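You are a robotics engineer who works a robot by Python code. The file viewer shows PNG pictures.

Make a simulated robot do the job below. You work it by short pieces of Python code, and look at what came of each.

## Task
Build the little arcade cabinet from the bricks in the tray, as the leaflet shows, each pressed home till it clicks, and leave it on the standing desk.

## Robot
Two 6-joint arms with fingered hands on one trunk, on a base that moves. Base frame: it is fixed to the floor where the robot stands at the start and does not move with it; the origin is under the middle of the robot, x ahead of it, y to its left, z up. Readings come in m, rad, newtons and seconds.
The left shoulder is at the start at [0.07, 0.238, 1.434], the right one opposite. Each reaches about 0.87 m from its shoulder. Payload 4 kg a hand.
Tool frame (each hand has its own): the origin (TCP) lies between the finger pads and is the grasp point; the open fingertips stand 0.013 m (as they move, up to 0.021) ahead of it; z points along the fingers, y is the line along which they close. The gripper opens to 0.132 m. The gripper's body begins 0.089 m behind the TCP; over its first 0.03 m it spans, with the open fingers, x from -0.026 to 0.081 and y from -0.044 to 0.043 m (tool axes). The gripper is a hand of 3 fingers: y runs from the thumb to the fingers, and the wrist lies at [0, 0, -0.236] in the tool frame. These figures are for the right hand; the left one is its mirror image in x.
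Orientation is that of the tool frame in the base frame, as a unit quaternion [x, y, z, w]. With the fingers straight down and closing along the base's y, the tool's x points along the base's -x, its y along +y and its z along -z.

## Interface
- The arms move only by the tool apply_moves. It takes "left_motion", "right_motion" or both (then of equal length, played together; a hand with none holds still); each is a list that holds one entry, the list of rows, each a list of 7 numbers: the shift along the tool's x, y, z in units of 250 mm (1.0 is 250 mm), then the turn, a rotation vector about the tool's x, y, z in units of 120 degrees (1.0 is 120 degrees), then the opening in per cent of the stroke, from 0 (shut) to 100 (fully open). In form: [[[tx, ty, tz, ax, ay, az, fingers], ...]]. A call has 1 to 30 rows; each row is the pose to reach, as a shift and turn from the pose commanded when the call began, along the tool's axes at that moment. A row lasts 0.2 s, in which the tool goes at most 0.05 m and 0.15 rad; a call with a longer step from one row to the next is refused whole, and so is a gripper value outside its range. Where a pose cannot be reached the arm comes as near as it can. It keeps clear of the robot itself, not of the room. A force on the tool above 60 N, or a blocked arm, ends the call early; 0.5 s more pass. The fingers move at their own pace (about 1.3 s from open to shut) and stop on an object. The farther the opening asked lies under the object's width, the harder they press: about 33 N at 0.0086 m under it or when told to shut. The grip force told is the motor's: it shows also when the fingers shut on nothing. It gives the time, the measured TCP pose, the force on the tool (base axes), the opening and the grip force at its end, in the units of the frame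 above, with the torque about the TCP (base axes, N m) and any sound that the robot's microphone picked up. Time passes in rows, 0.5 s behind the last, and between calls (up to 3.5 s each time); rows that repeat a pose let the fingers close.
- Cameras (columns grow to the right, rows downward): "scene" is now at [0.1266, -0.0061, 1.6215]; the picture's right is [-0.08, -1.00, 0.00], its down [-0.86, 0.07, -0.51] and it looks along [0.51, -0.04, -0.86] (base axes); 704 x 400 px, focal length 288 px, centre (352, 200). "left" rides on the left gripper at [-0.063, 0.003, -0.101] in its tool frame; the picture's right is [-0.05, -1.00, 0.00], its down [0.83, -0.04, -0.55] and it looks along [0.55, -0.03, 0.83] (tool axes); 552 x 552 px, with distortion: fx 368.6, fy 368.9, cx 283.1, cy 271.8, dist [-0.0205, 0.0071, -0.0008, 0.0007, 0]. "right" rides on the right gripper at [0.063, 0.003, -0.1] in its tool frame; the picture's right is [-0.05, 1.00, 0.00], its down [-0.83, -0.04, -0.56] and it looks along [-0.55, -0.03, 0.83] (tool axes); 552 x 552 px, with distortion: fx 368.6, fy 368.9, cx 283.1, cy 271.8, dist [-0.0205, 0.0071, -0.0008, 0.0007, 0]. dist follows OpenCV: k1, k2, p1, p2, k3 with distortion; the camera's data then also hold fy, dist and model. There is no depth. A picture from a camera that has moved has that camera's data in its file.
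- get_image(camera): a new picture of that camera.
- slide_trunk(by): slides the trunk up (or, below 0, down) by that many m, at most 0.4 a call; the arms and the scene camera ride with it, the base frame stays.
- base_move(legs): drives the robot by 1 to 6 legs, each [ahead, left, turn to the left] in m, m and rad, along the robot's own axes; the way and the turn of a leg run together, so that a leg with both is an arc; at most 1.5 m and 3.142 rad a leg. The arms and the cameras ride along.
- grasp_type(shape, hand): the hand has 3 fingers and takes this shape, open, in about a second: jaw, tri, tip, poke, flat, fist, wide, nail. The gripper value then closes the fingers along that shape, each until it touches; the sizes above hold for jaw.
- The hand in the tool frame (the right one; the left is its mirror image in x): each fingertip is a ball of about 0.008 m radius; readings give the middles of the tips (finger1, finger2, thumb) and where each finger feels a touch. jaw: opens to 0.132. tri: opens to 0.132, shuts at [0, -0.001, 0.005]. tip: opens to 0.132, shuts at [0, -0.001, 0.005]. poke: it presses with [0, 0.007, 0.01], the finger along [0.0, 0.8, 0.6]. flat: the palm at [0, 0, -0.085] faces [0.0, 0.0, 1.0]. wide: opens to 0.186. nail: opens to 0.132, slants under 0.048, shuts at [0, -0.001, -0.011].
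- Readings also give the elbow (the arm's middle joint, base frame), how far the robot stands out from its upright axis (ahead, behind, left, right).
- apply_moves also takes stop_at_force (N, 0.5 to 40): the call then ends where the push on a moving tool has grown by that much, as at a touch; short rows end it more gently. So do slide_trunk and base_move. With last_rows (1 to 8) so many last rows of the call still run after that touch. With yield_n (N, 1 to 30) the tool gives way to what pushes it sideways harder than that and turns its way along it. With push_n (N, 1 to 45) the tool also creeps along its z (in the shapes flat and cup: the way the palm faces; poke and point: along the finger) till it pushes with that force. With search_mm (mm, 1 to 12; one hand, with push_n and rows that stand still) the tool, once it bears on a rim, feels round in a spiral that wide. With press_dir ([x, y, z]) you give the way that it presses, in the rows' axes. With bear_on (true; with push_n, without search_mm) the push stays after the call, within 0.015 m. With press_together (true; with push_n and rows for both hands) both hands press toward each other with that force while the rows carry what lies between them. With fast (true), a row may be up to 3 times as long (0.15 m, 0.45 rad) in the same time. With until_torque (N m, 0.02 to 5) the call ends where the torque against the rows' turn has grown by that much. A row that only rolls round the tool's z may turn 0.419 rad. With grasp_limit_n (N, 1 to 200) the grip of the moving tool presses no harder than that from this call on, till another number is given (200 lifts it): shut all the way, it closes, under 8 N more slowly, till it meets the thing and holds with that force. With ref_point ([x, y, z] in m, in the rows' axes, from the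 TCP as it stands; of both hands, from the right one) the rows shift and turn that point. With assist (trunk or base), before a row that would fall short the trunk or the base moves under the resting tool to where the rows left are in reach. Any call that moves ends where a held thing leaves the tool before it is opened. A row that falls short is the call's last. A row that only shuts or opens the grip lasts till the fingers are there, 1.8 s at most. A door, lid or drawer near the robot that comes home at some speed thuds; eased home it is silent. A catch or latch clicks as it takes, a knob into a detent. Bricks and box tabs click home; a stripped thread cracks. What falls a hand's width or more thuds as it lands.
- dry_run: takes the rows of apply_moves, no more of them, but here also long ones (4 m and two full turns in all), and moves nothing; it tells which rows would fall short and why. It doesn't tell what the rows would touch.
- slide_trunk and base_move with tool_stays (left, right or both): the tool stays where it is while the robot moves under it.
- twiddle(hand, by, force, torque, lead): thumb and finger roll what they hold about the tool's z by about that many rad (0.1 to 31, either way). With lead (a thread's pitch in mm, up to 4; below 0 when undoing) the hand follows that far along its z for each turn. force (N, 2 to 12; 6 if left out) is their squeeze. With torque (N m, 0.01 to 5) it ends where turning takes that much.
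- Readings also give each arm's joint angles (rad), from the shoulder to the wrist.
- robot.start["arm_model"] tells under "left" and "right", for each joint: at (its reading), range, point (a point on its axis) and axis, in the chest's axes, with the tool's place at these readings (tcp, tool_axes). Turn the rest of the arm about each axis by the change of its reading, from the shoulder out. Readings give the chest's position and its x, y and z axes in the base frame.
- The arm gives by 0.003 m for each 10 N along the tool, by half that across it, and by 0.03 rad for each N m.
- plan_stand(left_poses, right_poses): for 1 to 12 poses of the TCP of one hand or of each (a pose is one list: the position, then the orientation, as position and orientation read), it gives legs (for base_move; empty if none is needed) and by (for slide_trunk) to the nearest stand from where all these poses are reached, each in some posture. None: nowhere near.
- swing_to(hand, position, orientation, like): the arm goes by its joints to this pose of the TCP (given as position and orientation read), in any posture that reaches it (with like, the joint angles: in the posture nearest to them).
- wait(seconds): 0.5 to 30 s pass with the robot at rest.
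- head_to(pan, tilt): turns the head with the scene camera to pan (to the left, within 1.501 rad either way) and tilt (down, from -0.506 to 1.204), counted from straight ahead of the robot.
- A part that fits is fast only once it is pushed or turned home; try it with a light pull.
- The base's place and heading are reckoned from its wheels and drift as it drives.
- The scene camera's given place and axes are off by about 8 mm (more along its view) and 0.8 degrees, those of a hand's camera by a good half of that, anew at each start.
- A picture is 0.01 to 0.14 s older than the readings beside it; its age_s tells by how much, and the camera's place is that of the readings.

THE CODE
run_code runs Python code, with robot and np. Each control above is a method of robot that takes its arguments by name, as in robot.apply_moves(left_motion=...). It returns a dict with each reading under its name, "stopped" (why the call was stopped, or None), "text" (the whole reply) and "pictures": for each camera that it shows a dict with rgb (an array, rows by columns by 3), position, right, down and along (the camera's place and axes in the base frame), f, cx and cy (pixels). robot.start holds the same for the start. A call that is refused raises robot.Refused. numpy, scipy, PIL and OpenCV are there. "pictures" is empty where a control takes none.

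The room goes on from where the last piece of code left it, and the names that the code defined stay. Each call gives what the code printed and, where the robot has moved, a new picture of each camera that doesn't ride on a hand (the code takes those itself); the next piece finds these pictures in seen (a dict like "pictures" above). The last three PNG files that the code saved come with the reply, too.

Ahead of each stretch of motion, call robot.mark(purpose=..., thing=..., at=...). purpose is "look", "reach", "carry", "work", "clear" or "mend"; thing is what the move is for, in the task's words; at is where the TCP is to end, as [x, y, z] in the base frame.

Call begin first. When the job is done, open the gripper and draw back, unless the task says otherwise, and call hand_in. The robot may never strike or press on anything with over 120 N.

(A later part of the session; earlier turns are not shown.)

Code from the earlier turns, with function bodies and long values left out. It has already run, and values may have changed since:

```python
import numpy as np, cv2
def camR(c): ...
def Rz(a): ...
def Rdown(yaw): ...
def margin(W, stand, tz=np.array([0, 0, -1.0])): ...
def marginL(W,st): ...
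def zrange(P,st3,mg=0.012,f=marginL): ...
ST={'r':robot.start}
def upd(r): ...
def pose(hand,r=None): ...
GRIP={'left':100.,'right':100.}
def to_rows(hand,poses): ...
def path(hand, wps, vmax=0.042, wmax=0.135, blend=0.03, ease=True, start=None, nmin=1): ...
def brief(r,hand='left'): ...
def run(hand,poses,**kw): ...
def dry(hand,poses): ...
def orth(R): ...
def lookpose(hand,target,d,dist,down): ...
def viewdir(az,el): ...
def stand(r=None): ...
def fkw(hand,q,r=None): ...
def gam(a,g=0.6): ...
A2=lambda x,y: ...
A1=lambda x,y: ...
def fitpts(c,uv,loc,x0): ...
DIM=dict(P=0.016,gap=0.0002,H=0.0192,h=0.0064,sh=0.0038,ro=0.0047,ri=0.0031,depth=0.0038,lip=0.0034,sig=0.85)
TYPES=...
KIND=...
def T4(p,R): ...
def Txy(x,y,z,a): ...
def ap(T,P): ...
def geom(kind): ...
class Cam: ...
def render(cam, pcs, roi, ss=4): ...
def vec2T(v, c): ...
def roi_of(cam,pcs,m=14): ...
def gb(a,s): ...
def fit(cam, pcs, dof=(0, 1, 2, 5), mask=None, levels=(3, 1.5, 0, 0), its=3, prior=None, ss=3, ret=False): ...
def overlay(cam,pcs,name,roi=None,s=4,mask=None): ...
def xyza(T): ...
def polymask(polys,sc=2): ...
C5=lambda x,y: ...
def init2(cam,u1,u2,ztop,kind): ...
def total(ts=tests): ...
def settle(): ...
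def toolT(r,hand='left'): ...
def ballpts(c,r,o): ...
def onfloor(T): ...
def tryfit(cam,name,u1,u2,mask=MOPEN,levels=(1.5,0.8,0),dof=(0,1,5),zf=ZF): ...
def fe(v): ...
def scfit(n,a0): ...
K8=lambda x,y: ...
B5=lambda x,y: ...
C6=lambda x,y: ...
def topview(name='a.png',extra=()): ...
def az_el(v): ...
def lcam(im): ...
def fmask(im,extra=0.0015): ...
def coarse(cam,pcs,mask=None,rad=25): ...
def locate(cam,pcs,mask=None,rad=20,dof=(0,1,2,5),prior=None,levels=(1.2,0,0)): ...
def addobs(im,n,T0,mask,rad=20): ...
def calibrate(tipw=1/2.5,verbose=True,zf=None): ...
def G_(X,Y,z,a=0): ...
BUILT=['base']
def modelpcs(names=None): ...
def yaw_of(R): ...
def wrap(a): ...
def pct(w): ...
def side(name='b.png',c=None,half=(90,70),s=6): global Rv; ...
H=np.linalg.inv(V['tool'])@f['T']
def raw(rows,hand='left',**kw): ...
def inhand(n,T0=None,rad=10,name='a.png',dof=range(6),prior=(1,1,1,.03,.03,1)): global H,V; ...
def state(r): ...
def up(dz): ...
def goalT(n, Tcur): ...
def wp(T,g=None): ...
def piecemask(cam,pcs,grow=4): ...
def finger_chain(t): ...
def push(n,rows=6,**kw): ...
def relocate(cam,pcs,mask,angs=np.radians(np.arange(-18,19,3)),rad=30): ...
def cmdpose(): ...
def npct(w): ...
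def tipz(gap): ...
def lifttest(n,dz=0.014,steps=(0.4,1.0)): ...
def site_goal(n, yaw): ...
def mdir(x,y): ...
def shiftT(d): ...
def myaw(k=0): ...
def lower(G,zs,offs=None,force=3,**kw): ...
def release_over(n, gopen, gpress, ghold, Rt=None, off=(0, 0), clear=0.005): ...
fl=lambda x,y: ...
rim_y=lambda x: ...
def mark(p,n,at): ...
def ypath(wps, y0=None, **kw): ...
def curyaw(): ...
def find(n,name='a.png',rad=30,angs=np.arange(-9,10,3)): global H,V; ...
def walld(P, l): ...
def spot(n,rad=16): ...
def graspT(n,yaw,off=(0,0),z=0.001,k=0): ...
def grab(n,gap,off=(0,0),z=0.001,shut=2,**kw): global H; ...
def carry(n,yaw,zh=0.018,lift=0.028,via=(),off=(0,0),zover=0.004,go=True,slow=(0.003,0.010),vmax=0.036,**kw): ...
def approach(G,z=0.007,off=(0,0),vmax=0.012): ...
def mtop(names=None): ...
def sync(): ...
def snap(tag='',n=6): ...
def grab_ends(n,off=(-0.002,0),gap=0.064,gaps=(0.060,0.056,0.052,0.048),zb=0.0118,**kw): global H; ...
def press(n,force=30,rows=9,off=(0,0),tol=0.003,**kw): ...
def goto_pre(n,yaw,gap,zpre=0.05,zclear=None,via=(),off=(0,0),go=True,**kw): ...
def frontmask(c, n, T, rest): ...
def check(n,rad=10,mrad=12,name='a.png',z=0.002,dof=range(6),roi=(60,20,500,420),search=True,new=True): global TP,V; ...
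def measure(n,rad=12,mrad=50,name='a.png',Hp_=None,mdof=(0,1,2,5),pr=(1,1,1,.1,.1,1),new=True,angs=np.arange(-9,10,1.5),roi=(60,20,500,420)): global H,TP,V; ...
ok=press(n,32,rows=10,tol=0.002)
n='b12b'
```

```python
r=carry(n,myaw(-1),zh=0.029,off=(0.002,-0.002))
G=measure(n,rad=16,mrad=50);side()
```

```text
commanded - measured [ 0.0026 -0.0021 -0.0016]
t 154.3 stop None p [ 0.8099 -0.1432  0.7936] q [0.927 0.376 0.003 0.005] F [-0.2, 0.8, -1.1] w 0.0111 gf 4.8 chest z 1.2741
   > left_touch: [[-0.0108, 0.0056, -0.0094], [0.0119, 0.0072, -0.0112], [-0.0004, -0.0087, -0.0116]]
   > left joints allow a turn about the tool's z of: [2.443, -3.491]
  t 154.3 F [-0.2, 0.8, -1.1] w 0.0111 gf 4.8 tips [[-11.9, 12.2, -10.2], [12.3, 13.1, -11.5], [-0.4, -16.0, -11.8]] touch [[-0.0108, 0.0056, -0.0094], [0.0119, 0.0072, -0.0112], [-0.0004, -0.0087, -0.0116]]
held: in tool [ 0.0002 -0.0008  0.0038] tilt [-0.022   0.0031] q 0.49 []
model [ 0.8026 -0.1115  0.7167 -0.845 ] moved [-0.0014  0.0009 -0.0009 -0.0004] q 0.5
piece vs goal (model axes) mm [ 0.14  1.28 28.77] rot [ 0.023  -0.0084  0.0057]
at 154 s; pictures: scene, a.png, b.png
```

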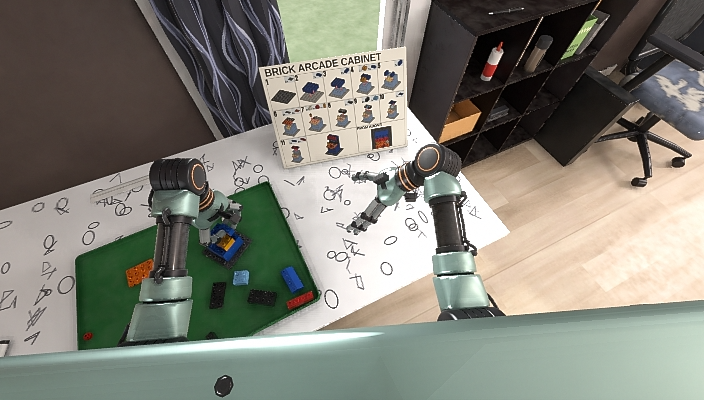

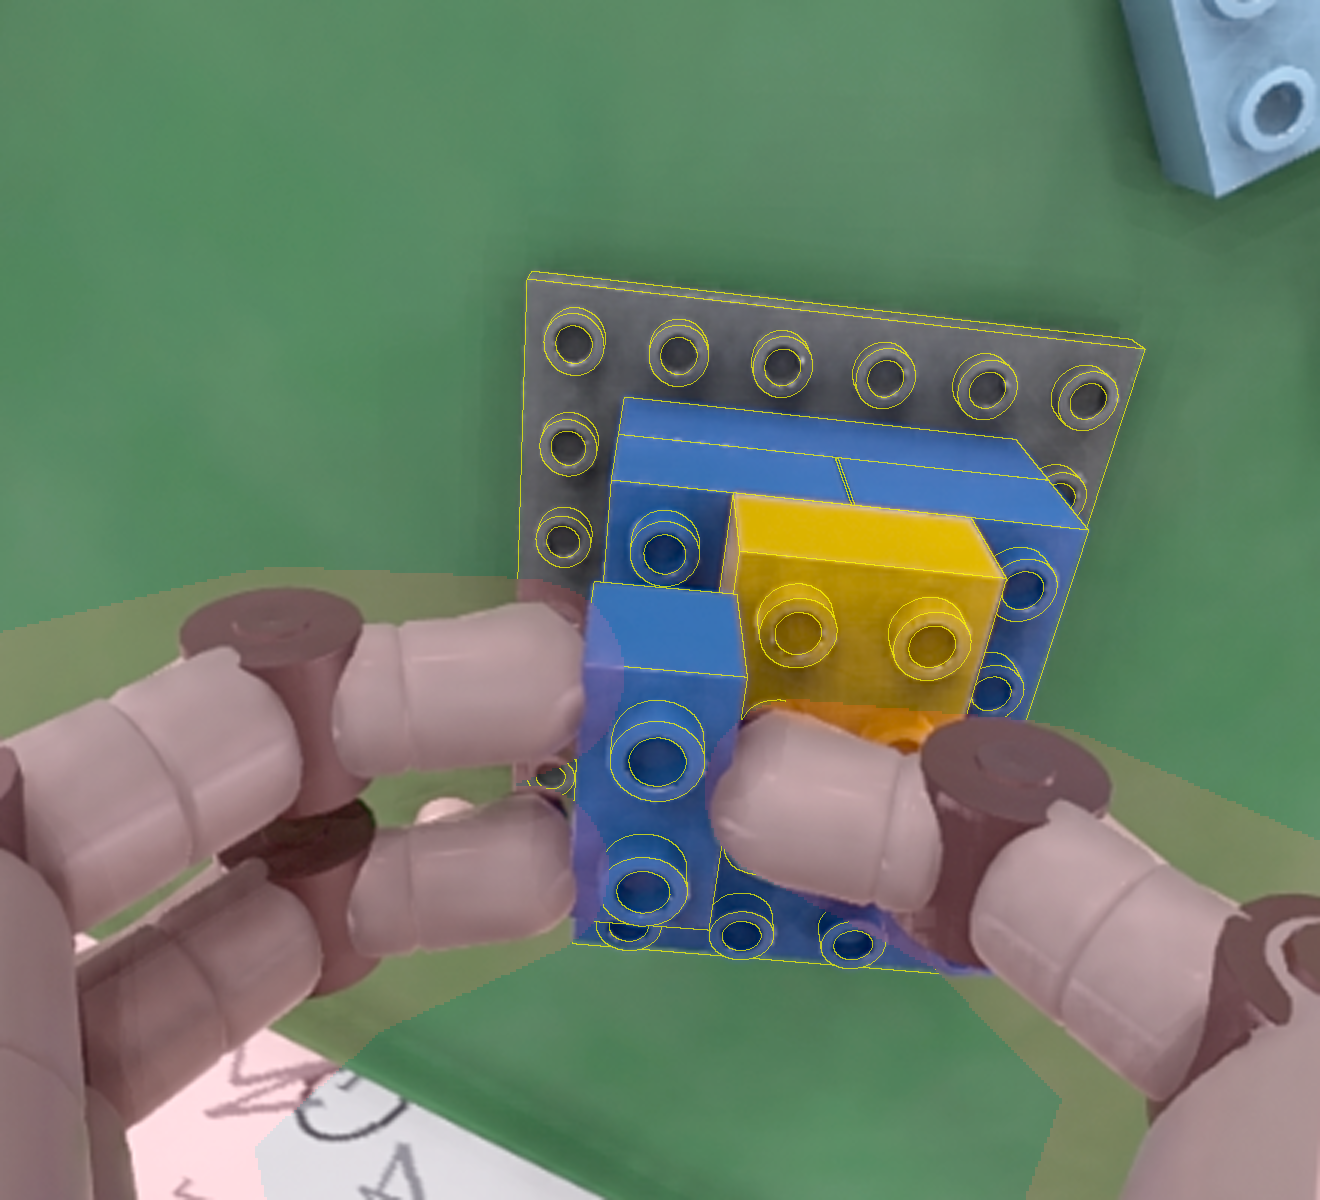

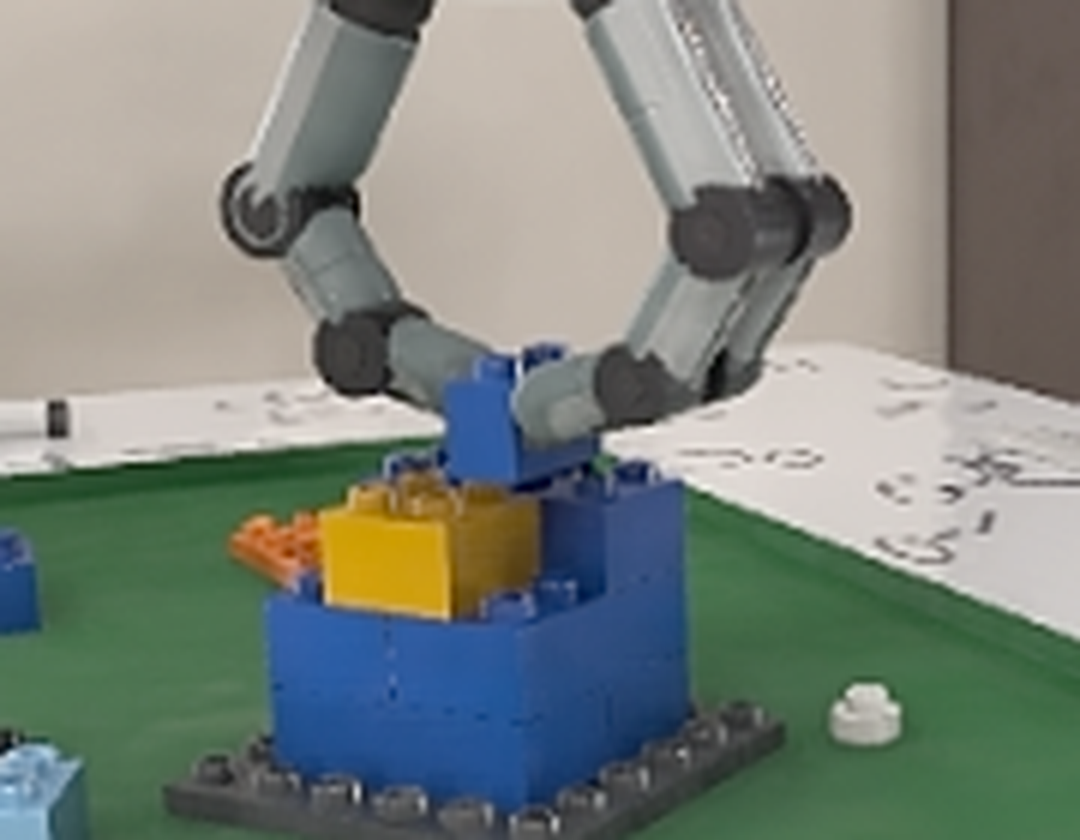

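```python
r=lower(G,[0.026,0.0225,0.0195,0.0172],offs=[(0.0012,-0.0012),(0.0012,-0.0012),(0.0011,-0.0011),(0.001,-0.001)],force=2)
G=measure(n,mrad=12,angs=[-1.5,0,1.5],roi=(120,120,440,380));side(half=(60,45),s=9)
```

```text
t 155.4 stop None p [ 0.808  -0.1464  0.782 ] q [ 0.926  0.377 -0.005  0.004] F [-0.2, 0.3, -0.1] w 0.0111 gf 5.4 chest z 1.2741
   > left_touch: [[-0.011, 0.0061, -0.0092], [0.0116, 0.0074, -0.0117], [0.0005, -0.009, -0.0117]]
   > left joints allow a turn about the tool's z of: [2.443, -3.491]
  t 155.4 F [-0.2, 0.3, -0.1] w 0.0111 gf 5.4 tips [[-11.9, 12.2, -10.2], [12.3, 13.1, -11.5], [-0.4, -16.0, -11.8]] touch [[-0.011, 0.0061, -0.0092], [0.0116, 0.0074, -0.0117], [0.0005, -0.009, -0.0117]]
held: in tool [ 0.0002 -0.0008  0.0038] tilt [-0.0237  0.0028] q 0.45 []
model [ 0.8046 -0.1117  0.7165 -0.8466] moved [ 0.0019 -0.0002 -0.0001 -0.0016] q 0.53
piece vs goal (model axes) mm [ 0.36 -1.65 17.11] rot [0.0114 0.0012 0.0077]
at 155 s; pictures: scene, a.png, b.png
```

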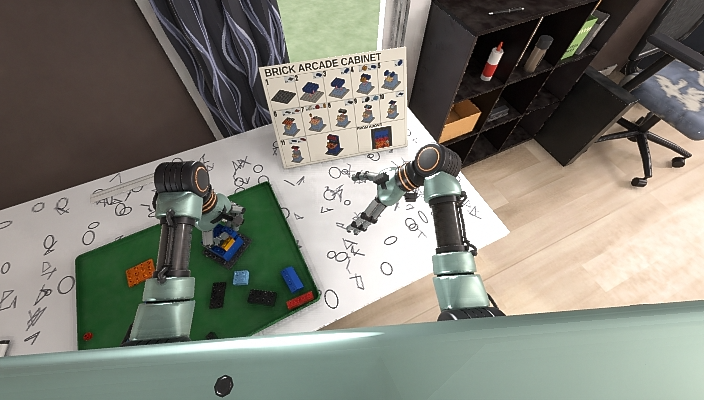

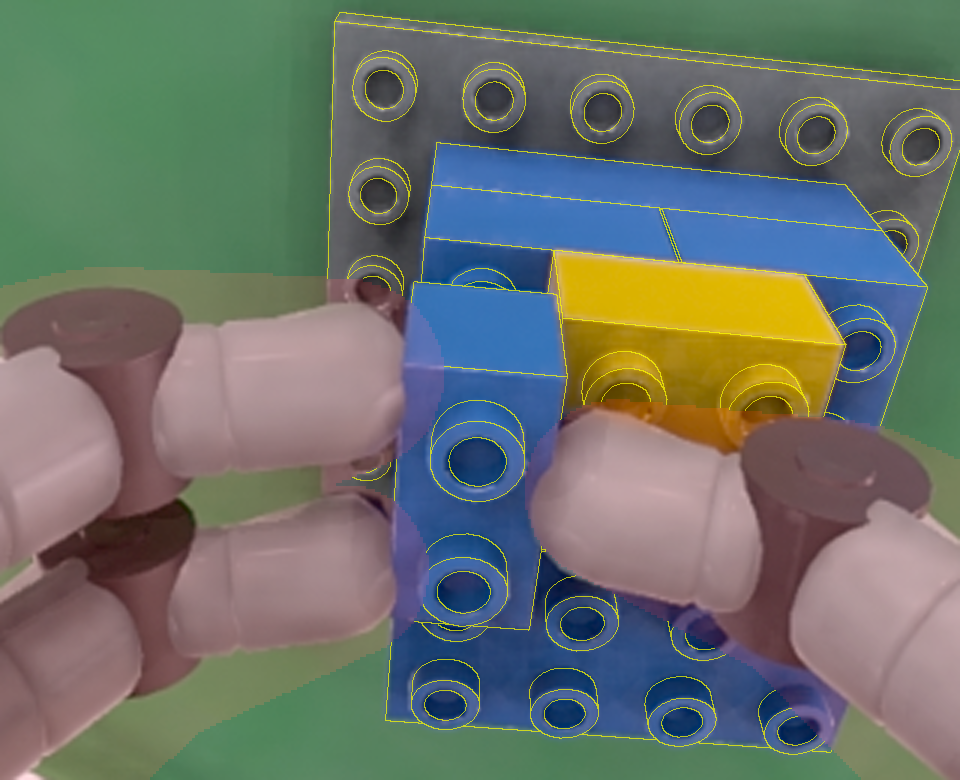

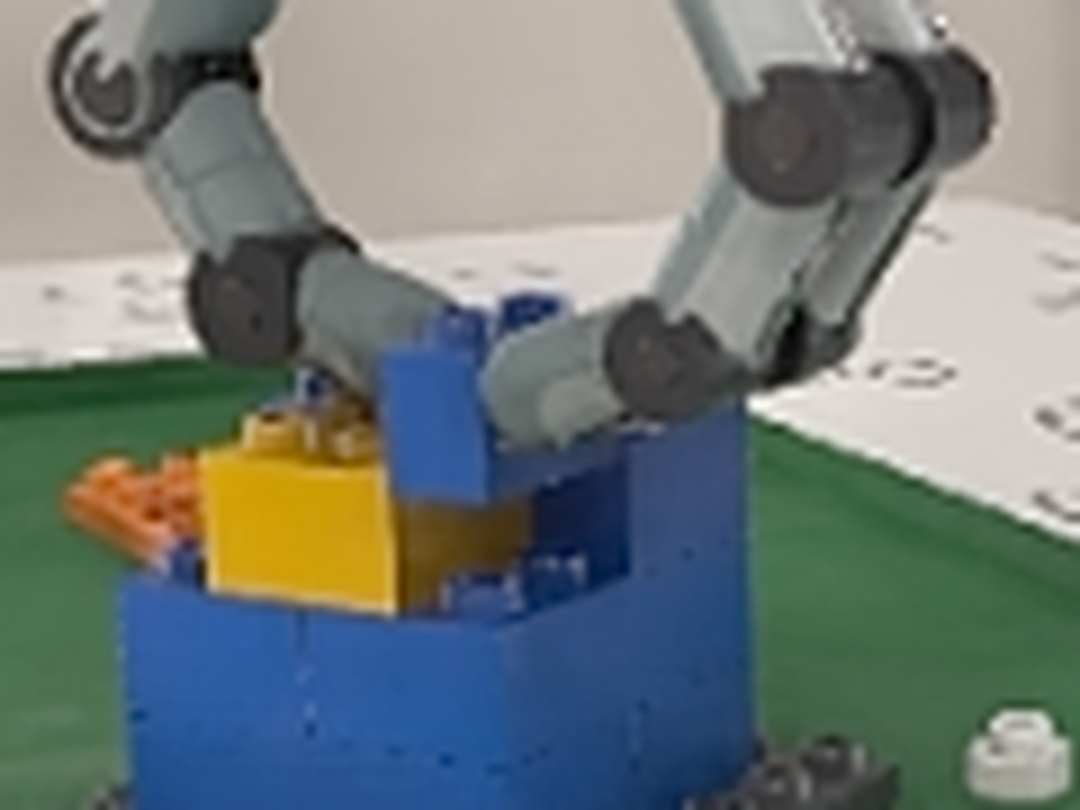

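```python
r=lower(G,[0.0166,0.016],offs=[(0.0003,-0.0005),(0.0003,0.0002)],force=2)
G=measure(n,mrad=0,roi=(120,120,440,380));side(half=(60,45),s=9)
```

```text
t 156.2 stop None p [ 0.8106 -0.1442  0.7813] q [ 0.928  0.372 -0.014  0.006] F [-0.1, -0.2, 0.0] w 0.0111 gf 4.9 chest z 1.2741
   > left_touch: [[-0.011, 0.0058, -0.0096], [0.0123, 0.0063, -0.0107], [-0.0005, -0.0094, -0.0122]]
   > left joints allow a turn about the tool's z of: [2.443, -3.491]
  t 156.2 F [-0.1, -0.2, 0.0] w 0.0111 gf 4.9 tips [[-11.9, 12.2, -10.2], [12.3, 13.1, -11.5], [-0.4, -16.0, -11.8]] touch [[-0.011, 0.0058, -0.0096], [0.0123, 0.0063, -0.0107], [-0.0005, -0.0094, -0.0122]]
held: in tool [ 0.0002 -0.0007  0.0038] tilt [-0.0238  0.0017] q 0.5 []
model [ 0.8044 -0.1117  0.7164 -0.8432] moved [-0.0002  0.     -0.0002  0.0035] q 0.52
piece vs goal (model axes) mm [ 0.83  0.22 16.73] rot [-0.0058  0.0015 -0.003 ]
at 156 s; pictures: scene, a.png, b.png
```

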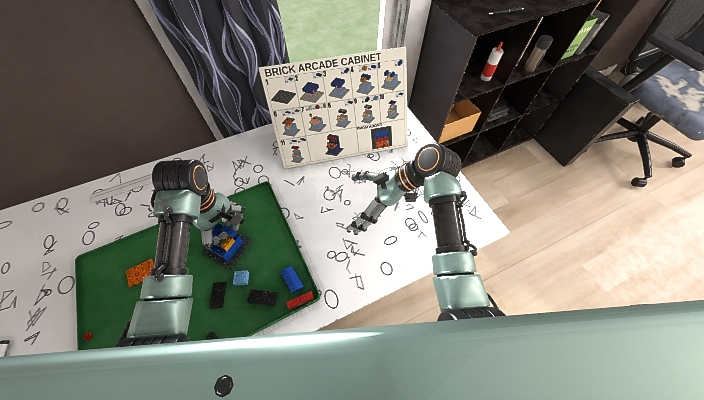

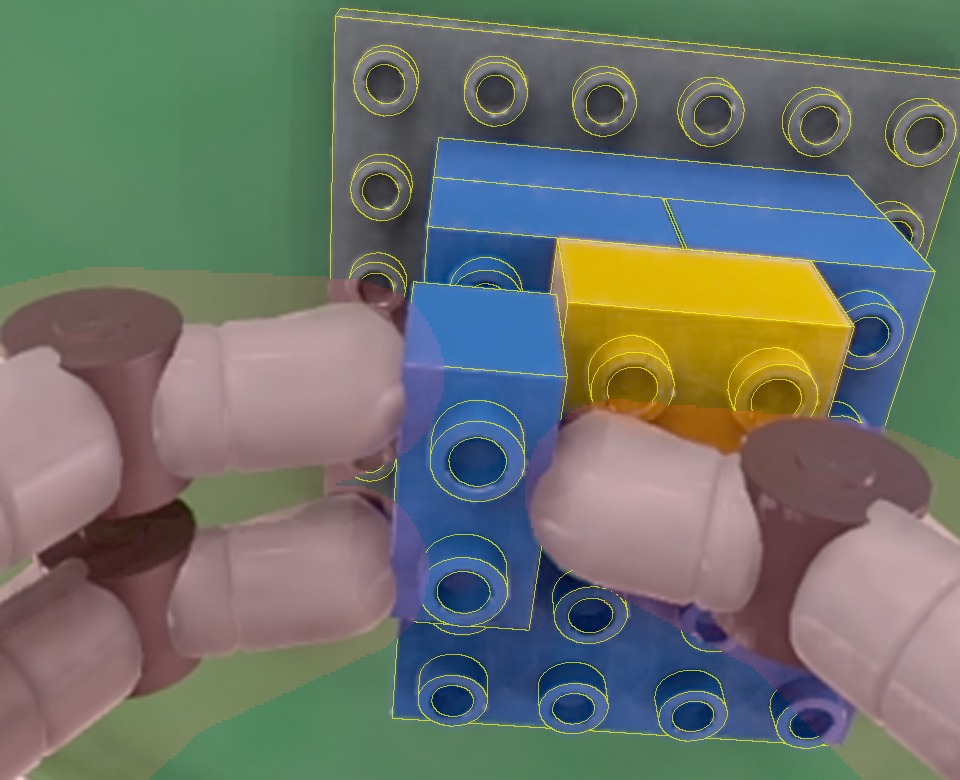

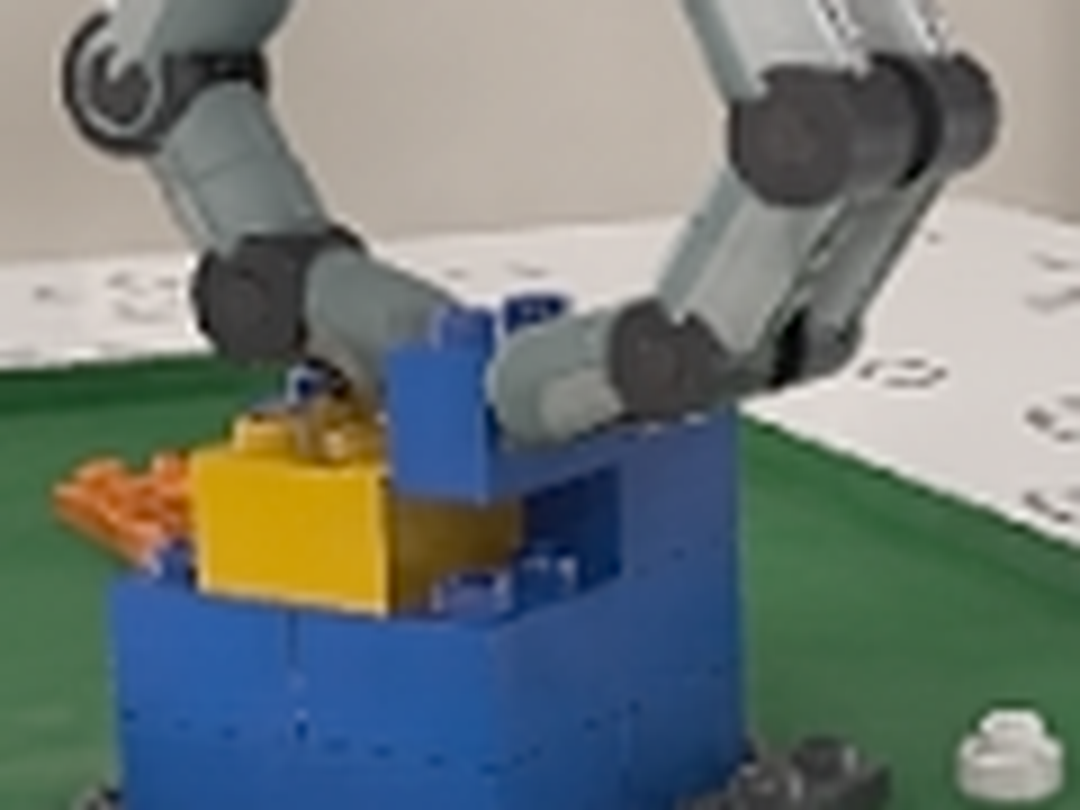

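```python
def slip(G,z,off,gaps):
    Tt=shiftT(mdir(*off))@up(z)@G@np.linalg.inv(H);p0,R0_=pose('left')
    pt=Tt[:3,3]
    ps=[(pt,Tt[:3,:3],GRIP['left'])]*2+[(pt,Tt[:3,:3],pct(w)) for w in gaps]
    r=run('left',ps);state(r);return r
r=slip(G,0.016,(-0.0001,0.0002),(0.0125,0.0156,0.0156,0.0188))
TP=up(0.003)@G
e=check(n,z=0.003,roi=(120,120,440,380));side(half=(60,45),s=9)
```

```text
t 157.9 stop None p [ 0.8089 -0.1439  0.7814] q [ 0.928  0.372 -0.011  0.008] F [-0.6, 0.8, 0.8] w 0.0171 gf 0.0 chest z 1.2741
   > left_mean force: [0.15, 0.08, 0.19]
   > right_mean force: [-0.04, -0.2, -0.11]
   > left joints allow a turn about the tool's z of: [2.443, -3.491]
  t 157.9 F [-0.6, 0.8, 0.8] w 0.0171 gf 0.0 tips [[-13.0, 16.0, -10.3], [12.3, 16.5, -11.1], [0.3, -20.0, -12.0]] touch None
model [ 0.8048 -0.1119  0.7165 -0.8468] q 0.52 | off goal (model axes) mm [0.07 0.32 3.14] rot [ 0.0044 -0.0154  0.0016] q 0.39 []
at 158 s; pictures: scene, a.png, b.png
```

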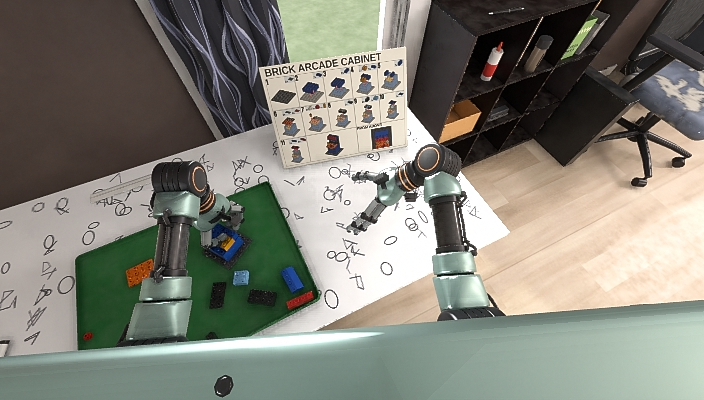

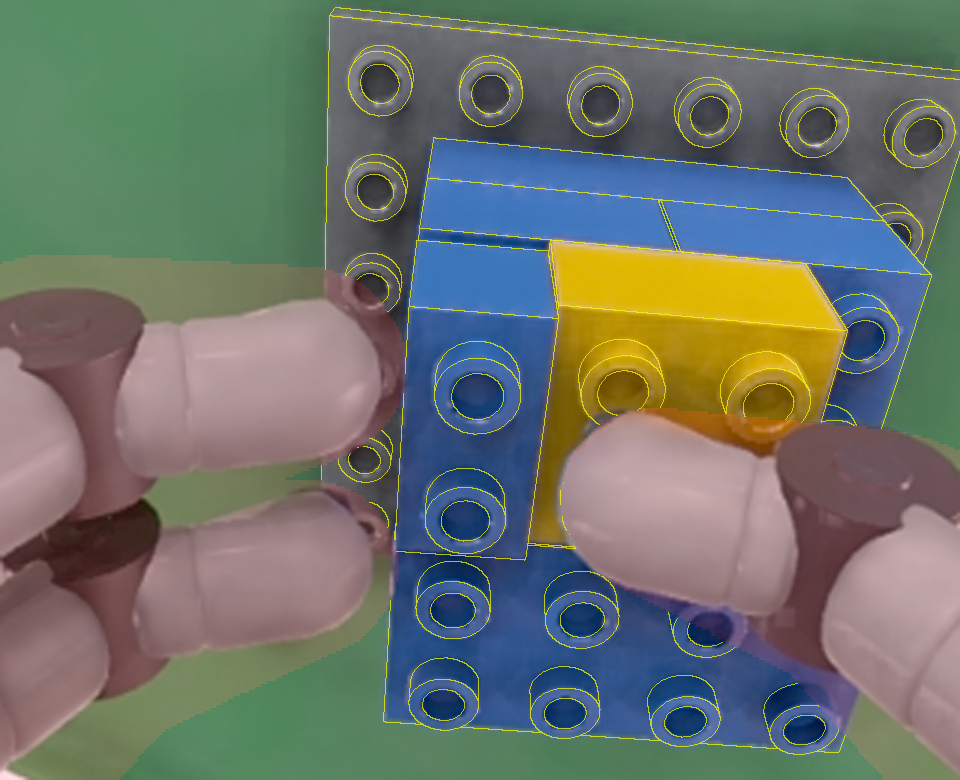

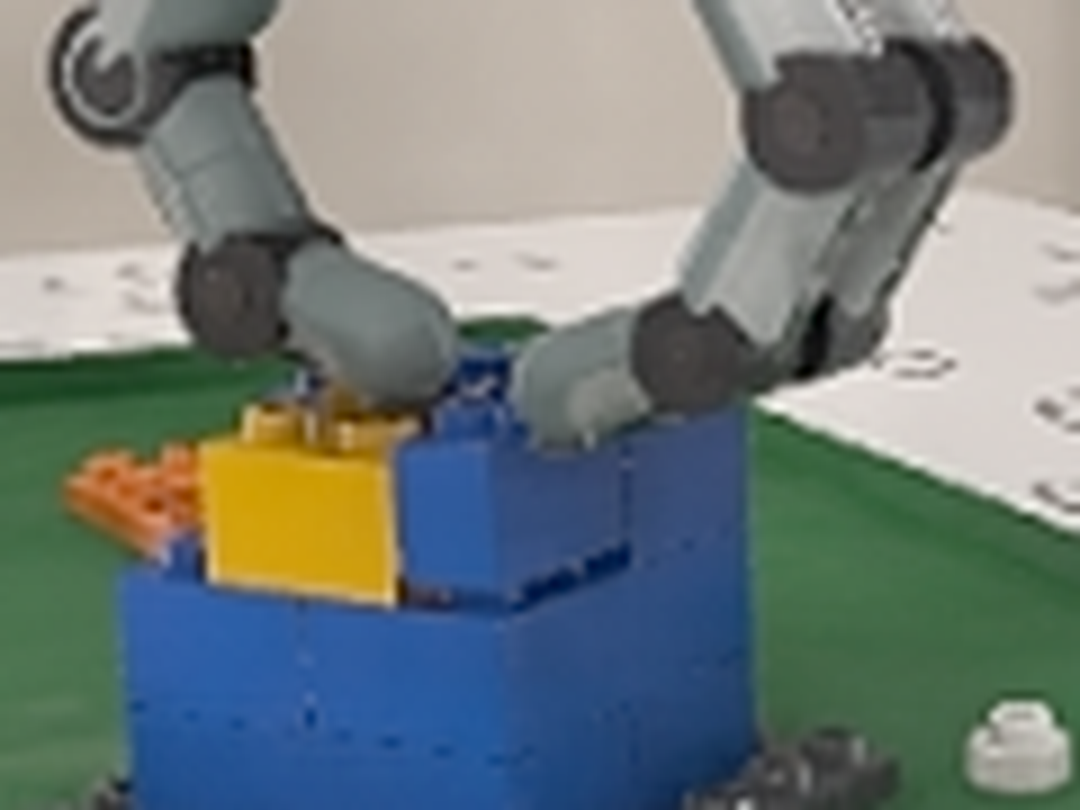

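```python
def over(n,gpress,off=(0,0),clear=0.0035,nclose=2):
    G=goalT(n,TP);hgt=DIM[TYPES[KIND[n]][2]];p0,R0_=sync();g=GRIP['left']
    Rt=Rdown(min((xyza(G)[3]+k*np.pi/2 for k in range(-4,5)),key=lambda a:abs(wrap(a-yaw_of(R0_)))))
    c=np.array([*(G[:2,3]+mdir(*off)[:2]),TP[2,3]+hgt+0.004+0.0022])+Rt@np.array([0,0.001,0])
    hi=c+[0,0,0.001]
    ps=[(np.array([*p0[:2],max(p0[2],hi[2]-0.001)]),R0_,g),(hi,Rt,g)]
    for i in range(1,nclose+1): ps.append((hi+(c-hi)*i/nclose,Rt,g+(pct(gpress)-g)*i/nclose))
    mark('work',n,c-[0,0,0.01]);r=run('left',ps);state(r);return r
r=over(n,0.002)
e=check(n,z=0.003,search=False,mrad=6,roi=(120,120,440,380));side(half=(60,45),s=9)
```

```text
commanded - measured [ 0.0006 -0.0034 -0.0001]
t 160.7 stop None p [ 0.8089 -0.1406  0.79  ] q [ 0.934  0.358  0.003 -0.002] F [0.0, 1.3, -0.2] w 0.0001 gf 5.1 chest z 1.2741
   > left joints allow a turn about the tool's z of: [2.443, -3.491]
  t 160.7 F [0.0, 1.3, -0.2] w 0.0001 gf 5.1 tips [[-12.5, 4.0, -11.6], [11.8, 4.6, -11.5], [-0.1, -7.7, -12.7]] touch None
model [ 0.805  -0.1129  0.7175 -0.8444] q 0.49 | off goal (model axes) mm [ 0.28 -0.13  4.32] rot [-0.0037 -0.0199 -0.0093] q 0.32 []
at 161 s; pictures: scene, a.png, b.png
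```

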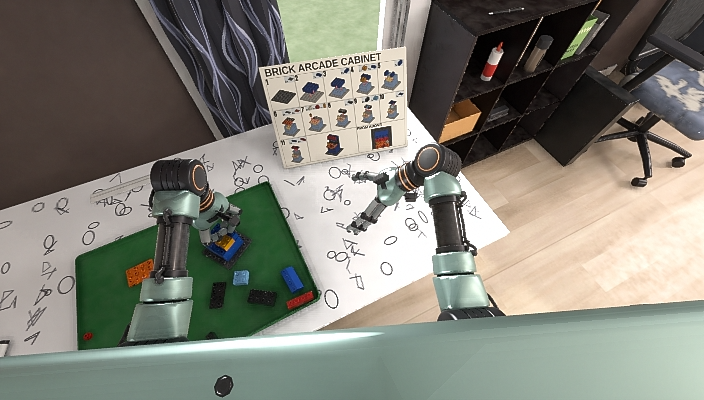

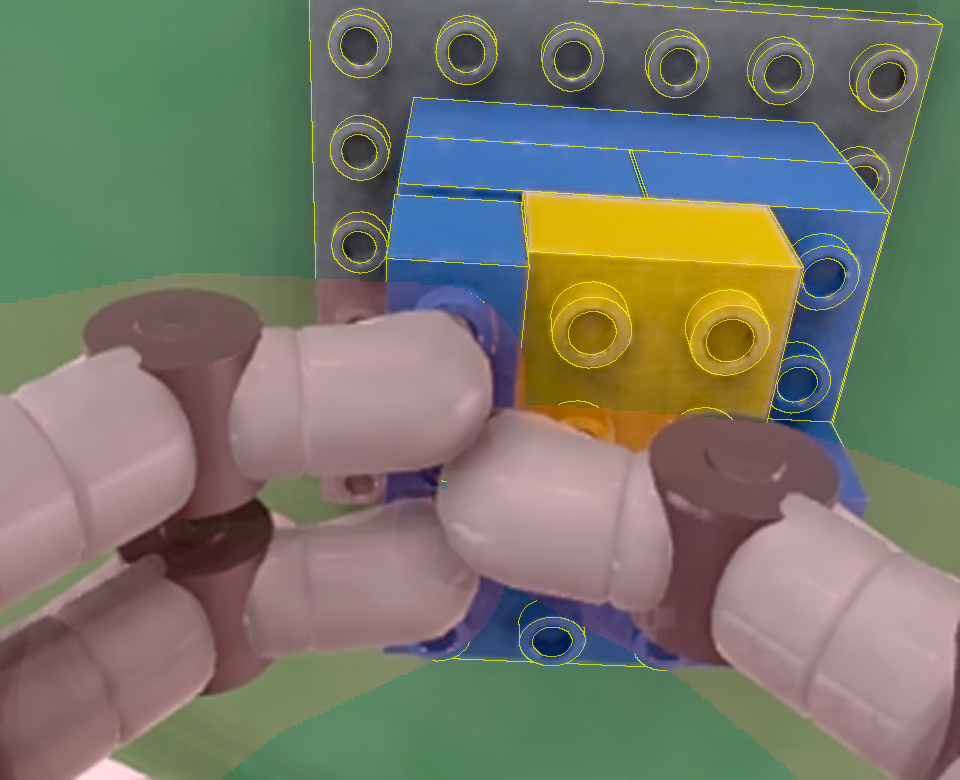

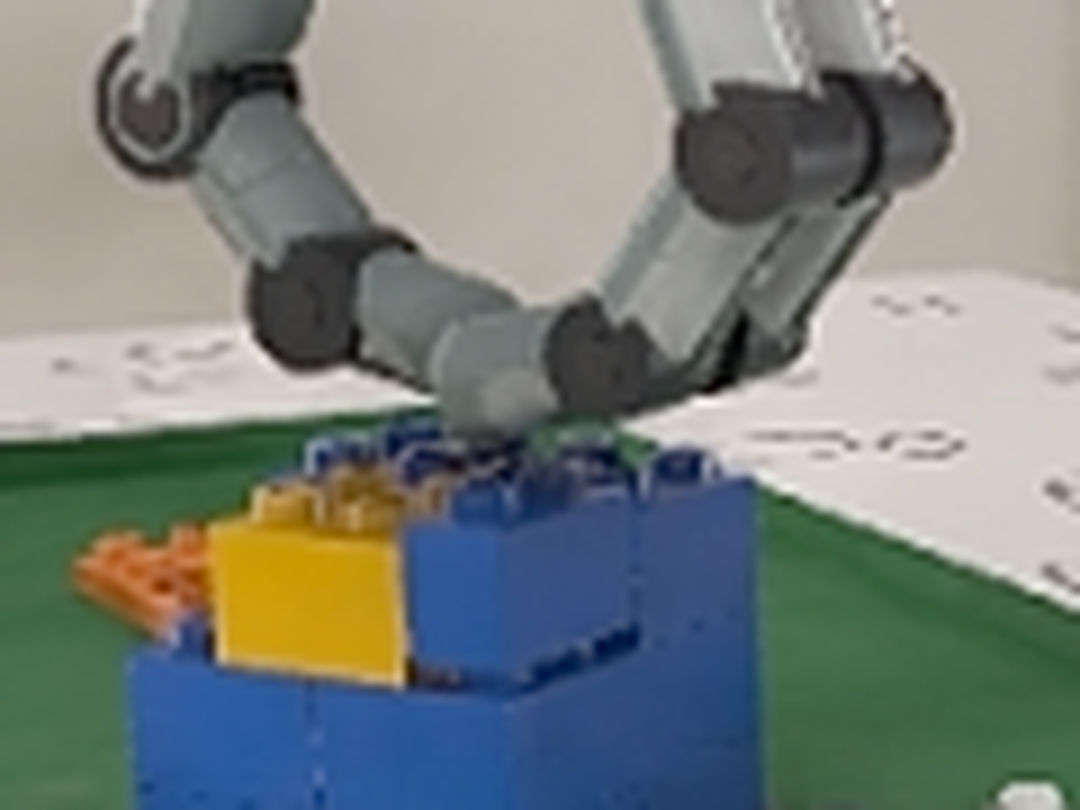

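```python
TP=up(0.0031)@goalT(n,TP)
ok=press(n,18,rows=9,tol=0.0018,off=(0.0005,0));print(ok)
e=check(n,z=0.0 if ok else 0.002,roi=(120,120,440,380));side(half=(60,45),s=9)
```

```text
press point off by [ 1.  -3.7 -2.2]
t 161.4 stop None p [ 0.8112 -0.1439  0.7892] q [ 0.935  0.355  0.001 -0.001] F [0.3, 0.1, -0.8] w 0.0001 gf 5.7 chest z 1.2741
   > left joints allow a turn about the tool's z of: [2.443, -3.491]
t 163.4 stop None p [ 0.8116 -0.1452  0.7773] q [ 0.935  0.355  0.004 -0.001] F [-1.1, 0.7, 18.1] w 0.0001 gf 5.1 chest z 1.274
   > left_mean force: [-0.42, 0.09, 11.62]
   > left_touch: [[-0.0094, -0.0014, -0.0087], [0.0076, 0.001, -0.008], [-0.0026, -0.0052, -0.0091]]
   > right_mean force: [0.24, -0.03, -0.03]
   > left joints allow a turn about the tool's z of: [2.443, -3.491]
   > heard: click
   tips [[-0.0115, 0.0033, -0.0143], [0.0122, 0.0028, -0.0131], [-0.0001, -0.0064, -0.0152]]
  t 163.4 F [-1.1, 0.7, 18.1] w 0.0001 gf 5.1 tips [[-11.5, 3.3, -14.3], [12.2, 2.8, -13.1], [-0.1, -6.4, -15.2]] touch [[-0.0094, -0.0014, -0.0087], [0.0076, 0.001, -0.008], [-0.0026, -0.0052, -0.0091]]
True
model [ 0.8044 -0.1121  0.7169 -0.8466] q 0.51 | off goal (model axes) mm [0.4  0.11 1.82] rot [ 0.0288 -0.004  -0.0196] q 0.32 []
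at 163 s; pictures: scene, a.png, b.png
```

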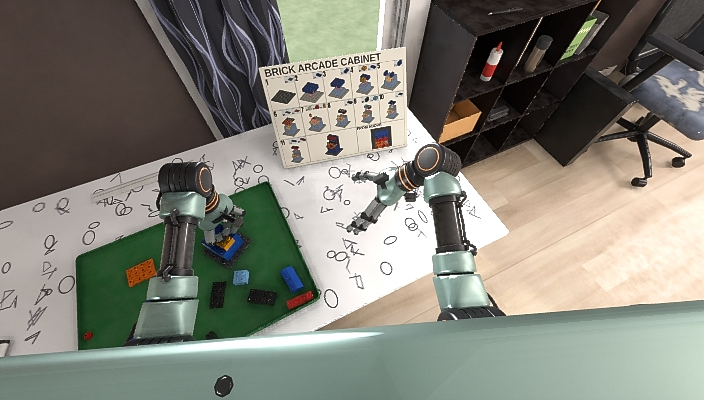

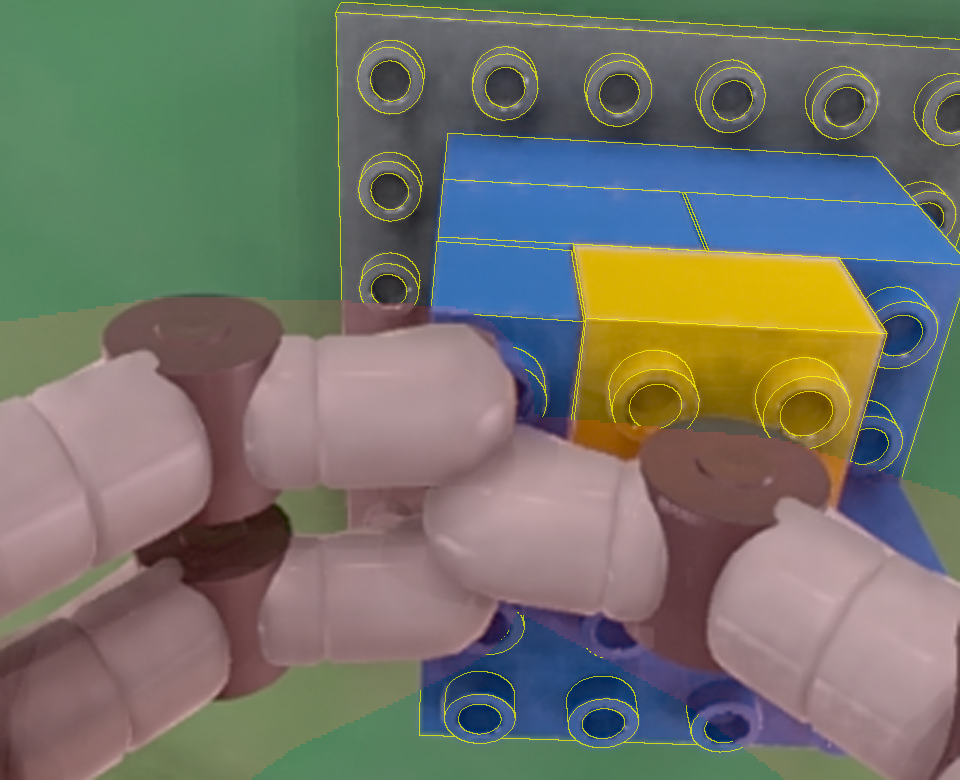

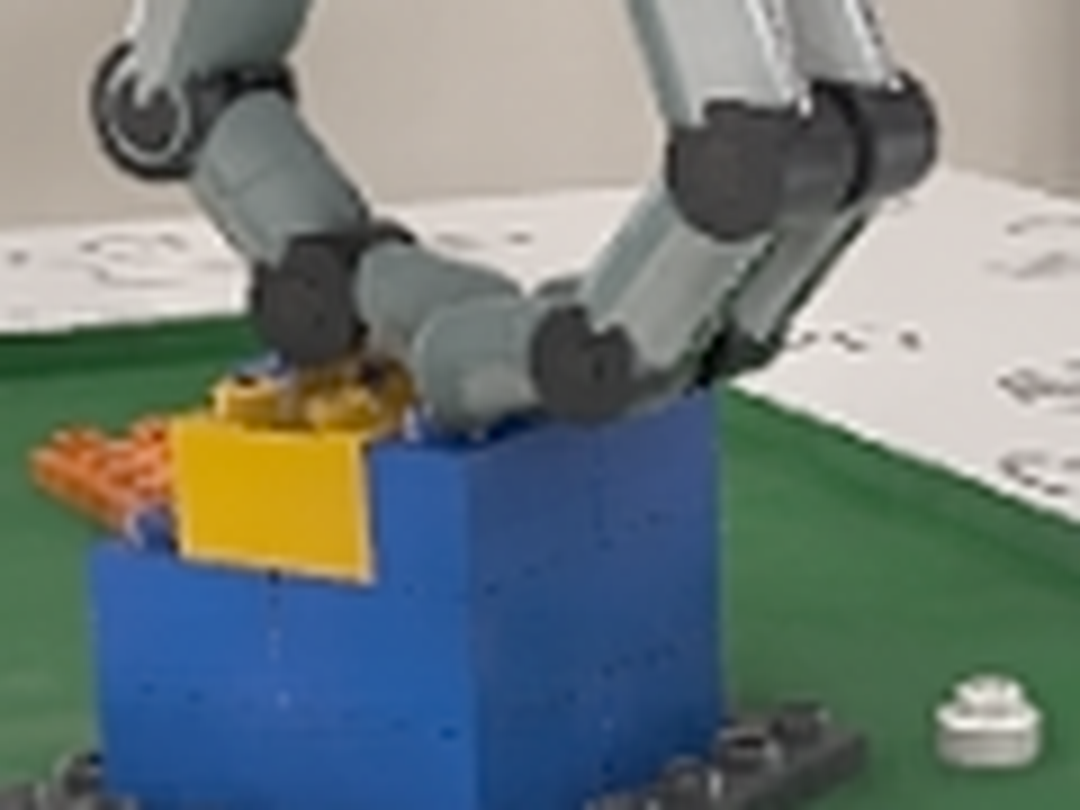

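```python
def sync():
    r=dict(ST['r'])
    if 'meas' in r: return np.array(r['meas']),pose('left')[1]
    p,R=pose('left')
    if np.linalg.norm(r['left_ft_force'])>2.8:
        d=cmdpose();print('commanded - measured',d)
        r['meas']=list(p);r['left_position']=list(p+d);ST['r']=r
    return p,R
BUILT.append('b12b');n='b12a'
r=goto_pre(n,-1.59,0.026,zpre=0.05)
if r['stopped'] is None:
    find(n);spot('op34')
```

```text
commanded - measured [-0.0011 -0.0018 -0.0096]
t 166.0 stop None p [0.7087 0.0745 0.7671] q [ 0.714  0.7   -0.002  0.   ] F [0.3, -0.4, -0.1] w 0.023 gf 0.0 chest z 1.2741
   > left joints allow a turn about the tool's z of: [3.491, -2.443]
  t 166.0 F [0.3, -0.4, -0.1] w 0.023 gf 0.0 tips [[-11.9, 21.4, -9.3], [11.9, 21.5, -10.0], [0.1, -22.2, -12.1]] touch None
b12a [ 0.7112  0.0736  0.7174 -1.5785] was [ 0.7113  0.0754  0.7167 -1.5903] q 0.78 sig [0.     0.0001 0.0001 0.0018]
op34 [ 0.8069  0.1081  0.7167 -1.377 ] [ 0.0016 -0.0001  0.     -0.0019] 0.76
at 166 s; pictures: scene, a.png
```

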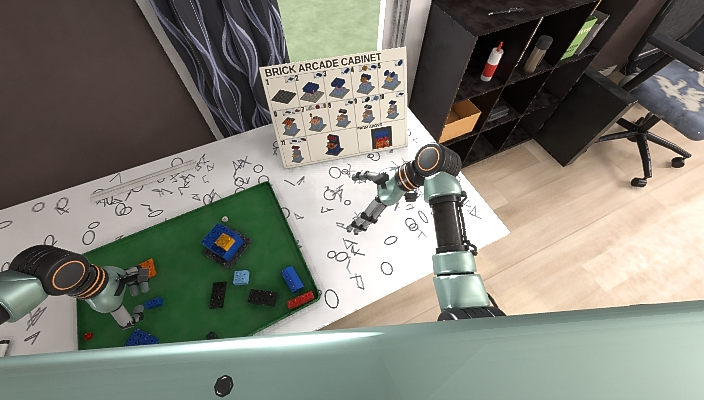

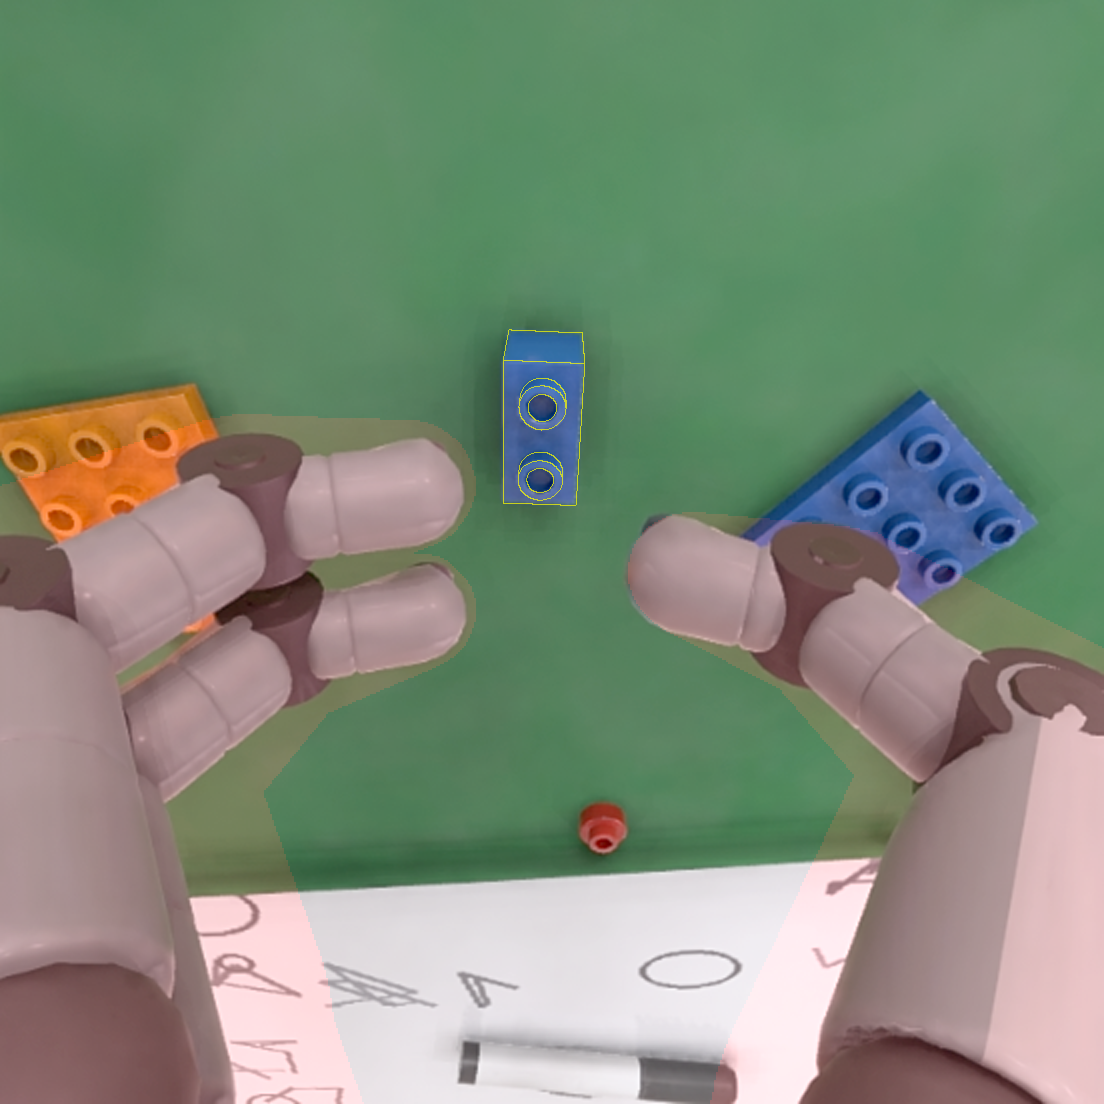

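```python
r=grab(n,0.026,z=0.0048,shut=1,off=(0,0.0003))
T=inhand(n,prior=(1,1,1,.1,.1,1),name=None)
if 0.008<r['left_gripper_width']<0.017 and r.get('left_touch'):
    r=carry(n,myaw(-1),zh=0.028,off=(-0.002,-0.002))
    G=measure(n,rad=16,mrad=50);side()
```

```text
t 168.5 stop None p [0.7148 0.0742 0.7194] q [0.709 0.705 0.002 0.001] F [0.6, 0.1, -0.2] w 0.0118 gf 4.9 chest z 1.2741
   > left_touch: [[-0.012, 0.0062, -0.0105], [0.0126, 0.0075, -0.011], [0.0006, -0.0079, -0.0123]]
   > left joints allow a turn about the tool's z of: [3.316, -2.618]
  t 168.5 F [0.6, 0.1, -0.2] w 0.0118 gf 4.9 tips [[-12.4, 13.1, -9.8], [11.5, 13.8, -11.5], [0.1, -15.5, -12.1]] touch [[-0.012, 0.0062, -0.0105], [0.0126, 0.0075, -0.011], [0.0006, -0.0079, -0.0123]]
in tool [-0.0002 -0.0003  0.0027] tilt [-0.0206  0.0258] yaw -0.0114 world [ 0.7125  0.0759  0.7181 -1.5876] q 0.67
t 171.2 stop None p [ 0.7757 -0.1084  0.7938] q [ 0.933  0.359 -0.006  0.014] F [0.3, -0.1, 0.7] w 0.0113 gf 4.5 chest z 1.2744
   > left_touch: [[-0.0114, 0.0081, -0.0101], [0.0119, 0.007, -0.0112], [0.0, -0.0086, -0.0122]]
   > left joints allow a turn about the tool's z of: [2.443, -3.316]
  t 171.2 F [0.3, -0.1, 0.7] w 0.0113 gf 4.5 tips [[-12.4, 13.1, -9.8], [11.5, 13.8, -11.5], [0.1, -16.4, -12.4]] touch [[-0.0114, 0.0081, -0.0101], [0.0119, 0.007, -0.0112], [0.0, -0.0086, -0.0122]]
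held: in tool [ 0.0001 -0.0004  0.0033] tilt [-0.0223  0.0269] q 0.53 []
model [ 0.8045 -0.1124  0.7155 -0.8419] moved [ 0.0002 -0.0002 -0.0014  0.0047] q 0.52
piece vs goal (model axes) mm [ 0.4  -2.21 28.93] rot [-0.0034  0.0034 -0.0059]
at 171 s; pictures: scene, a.png, b.png
```

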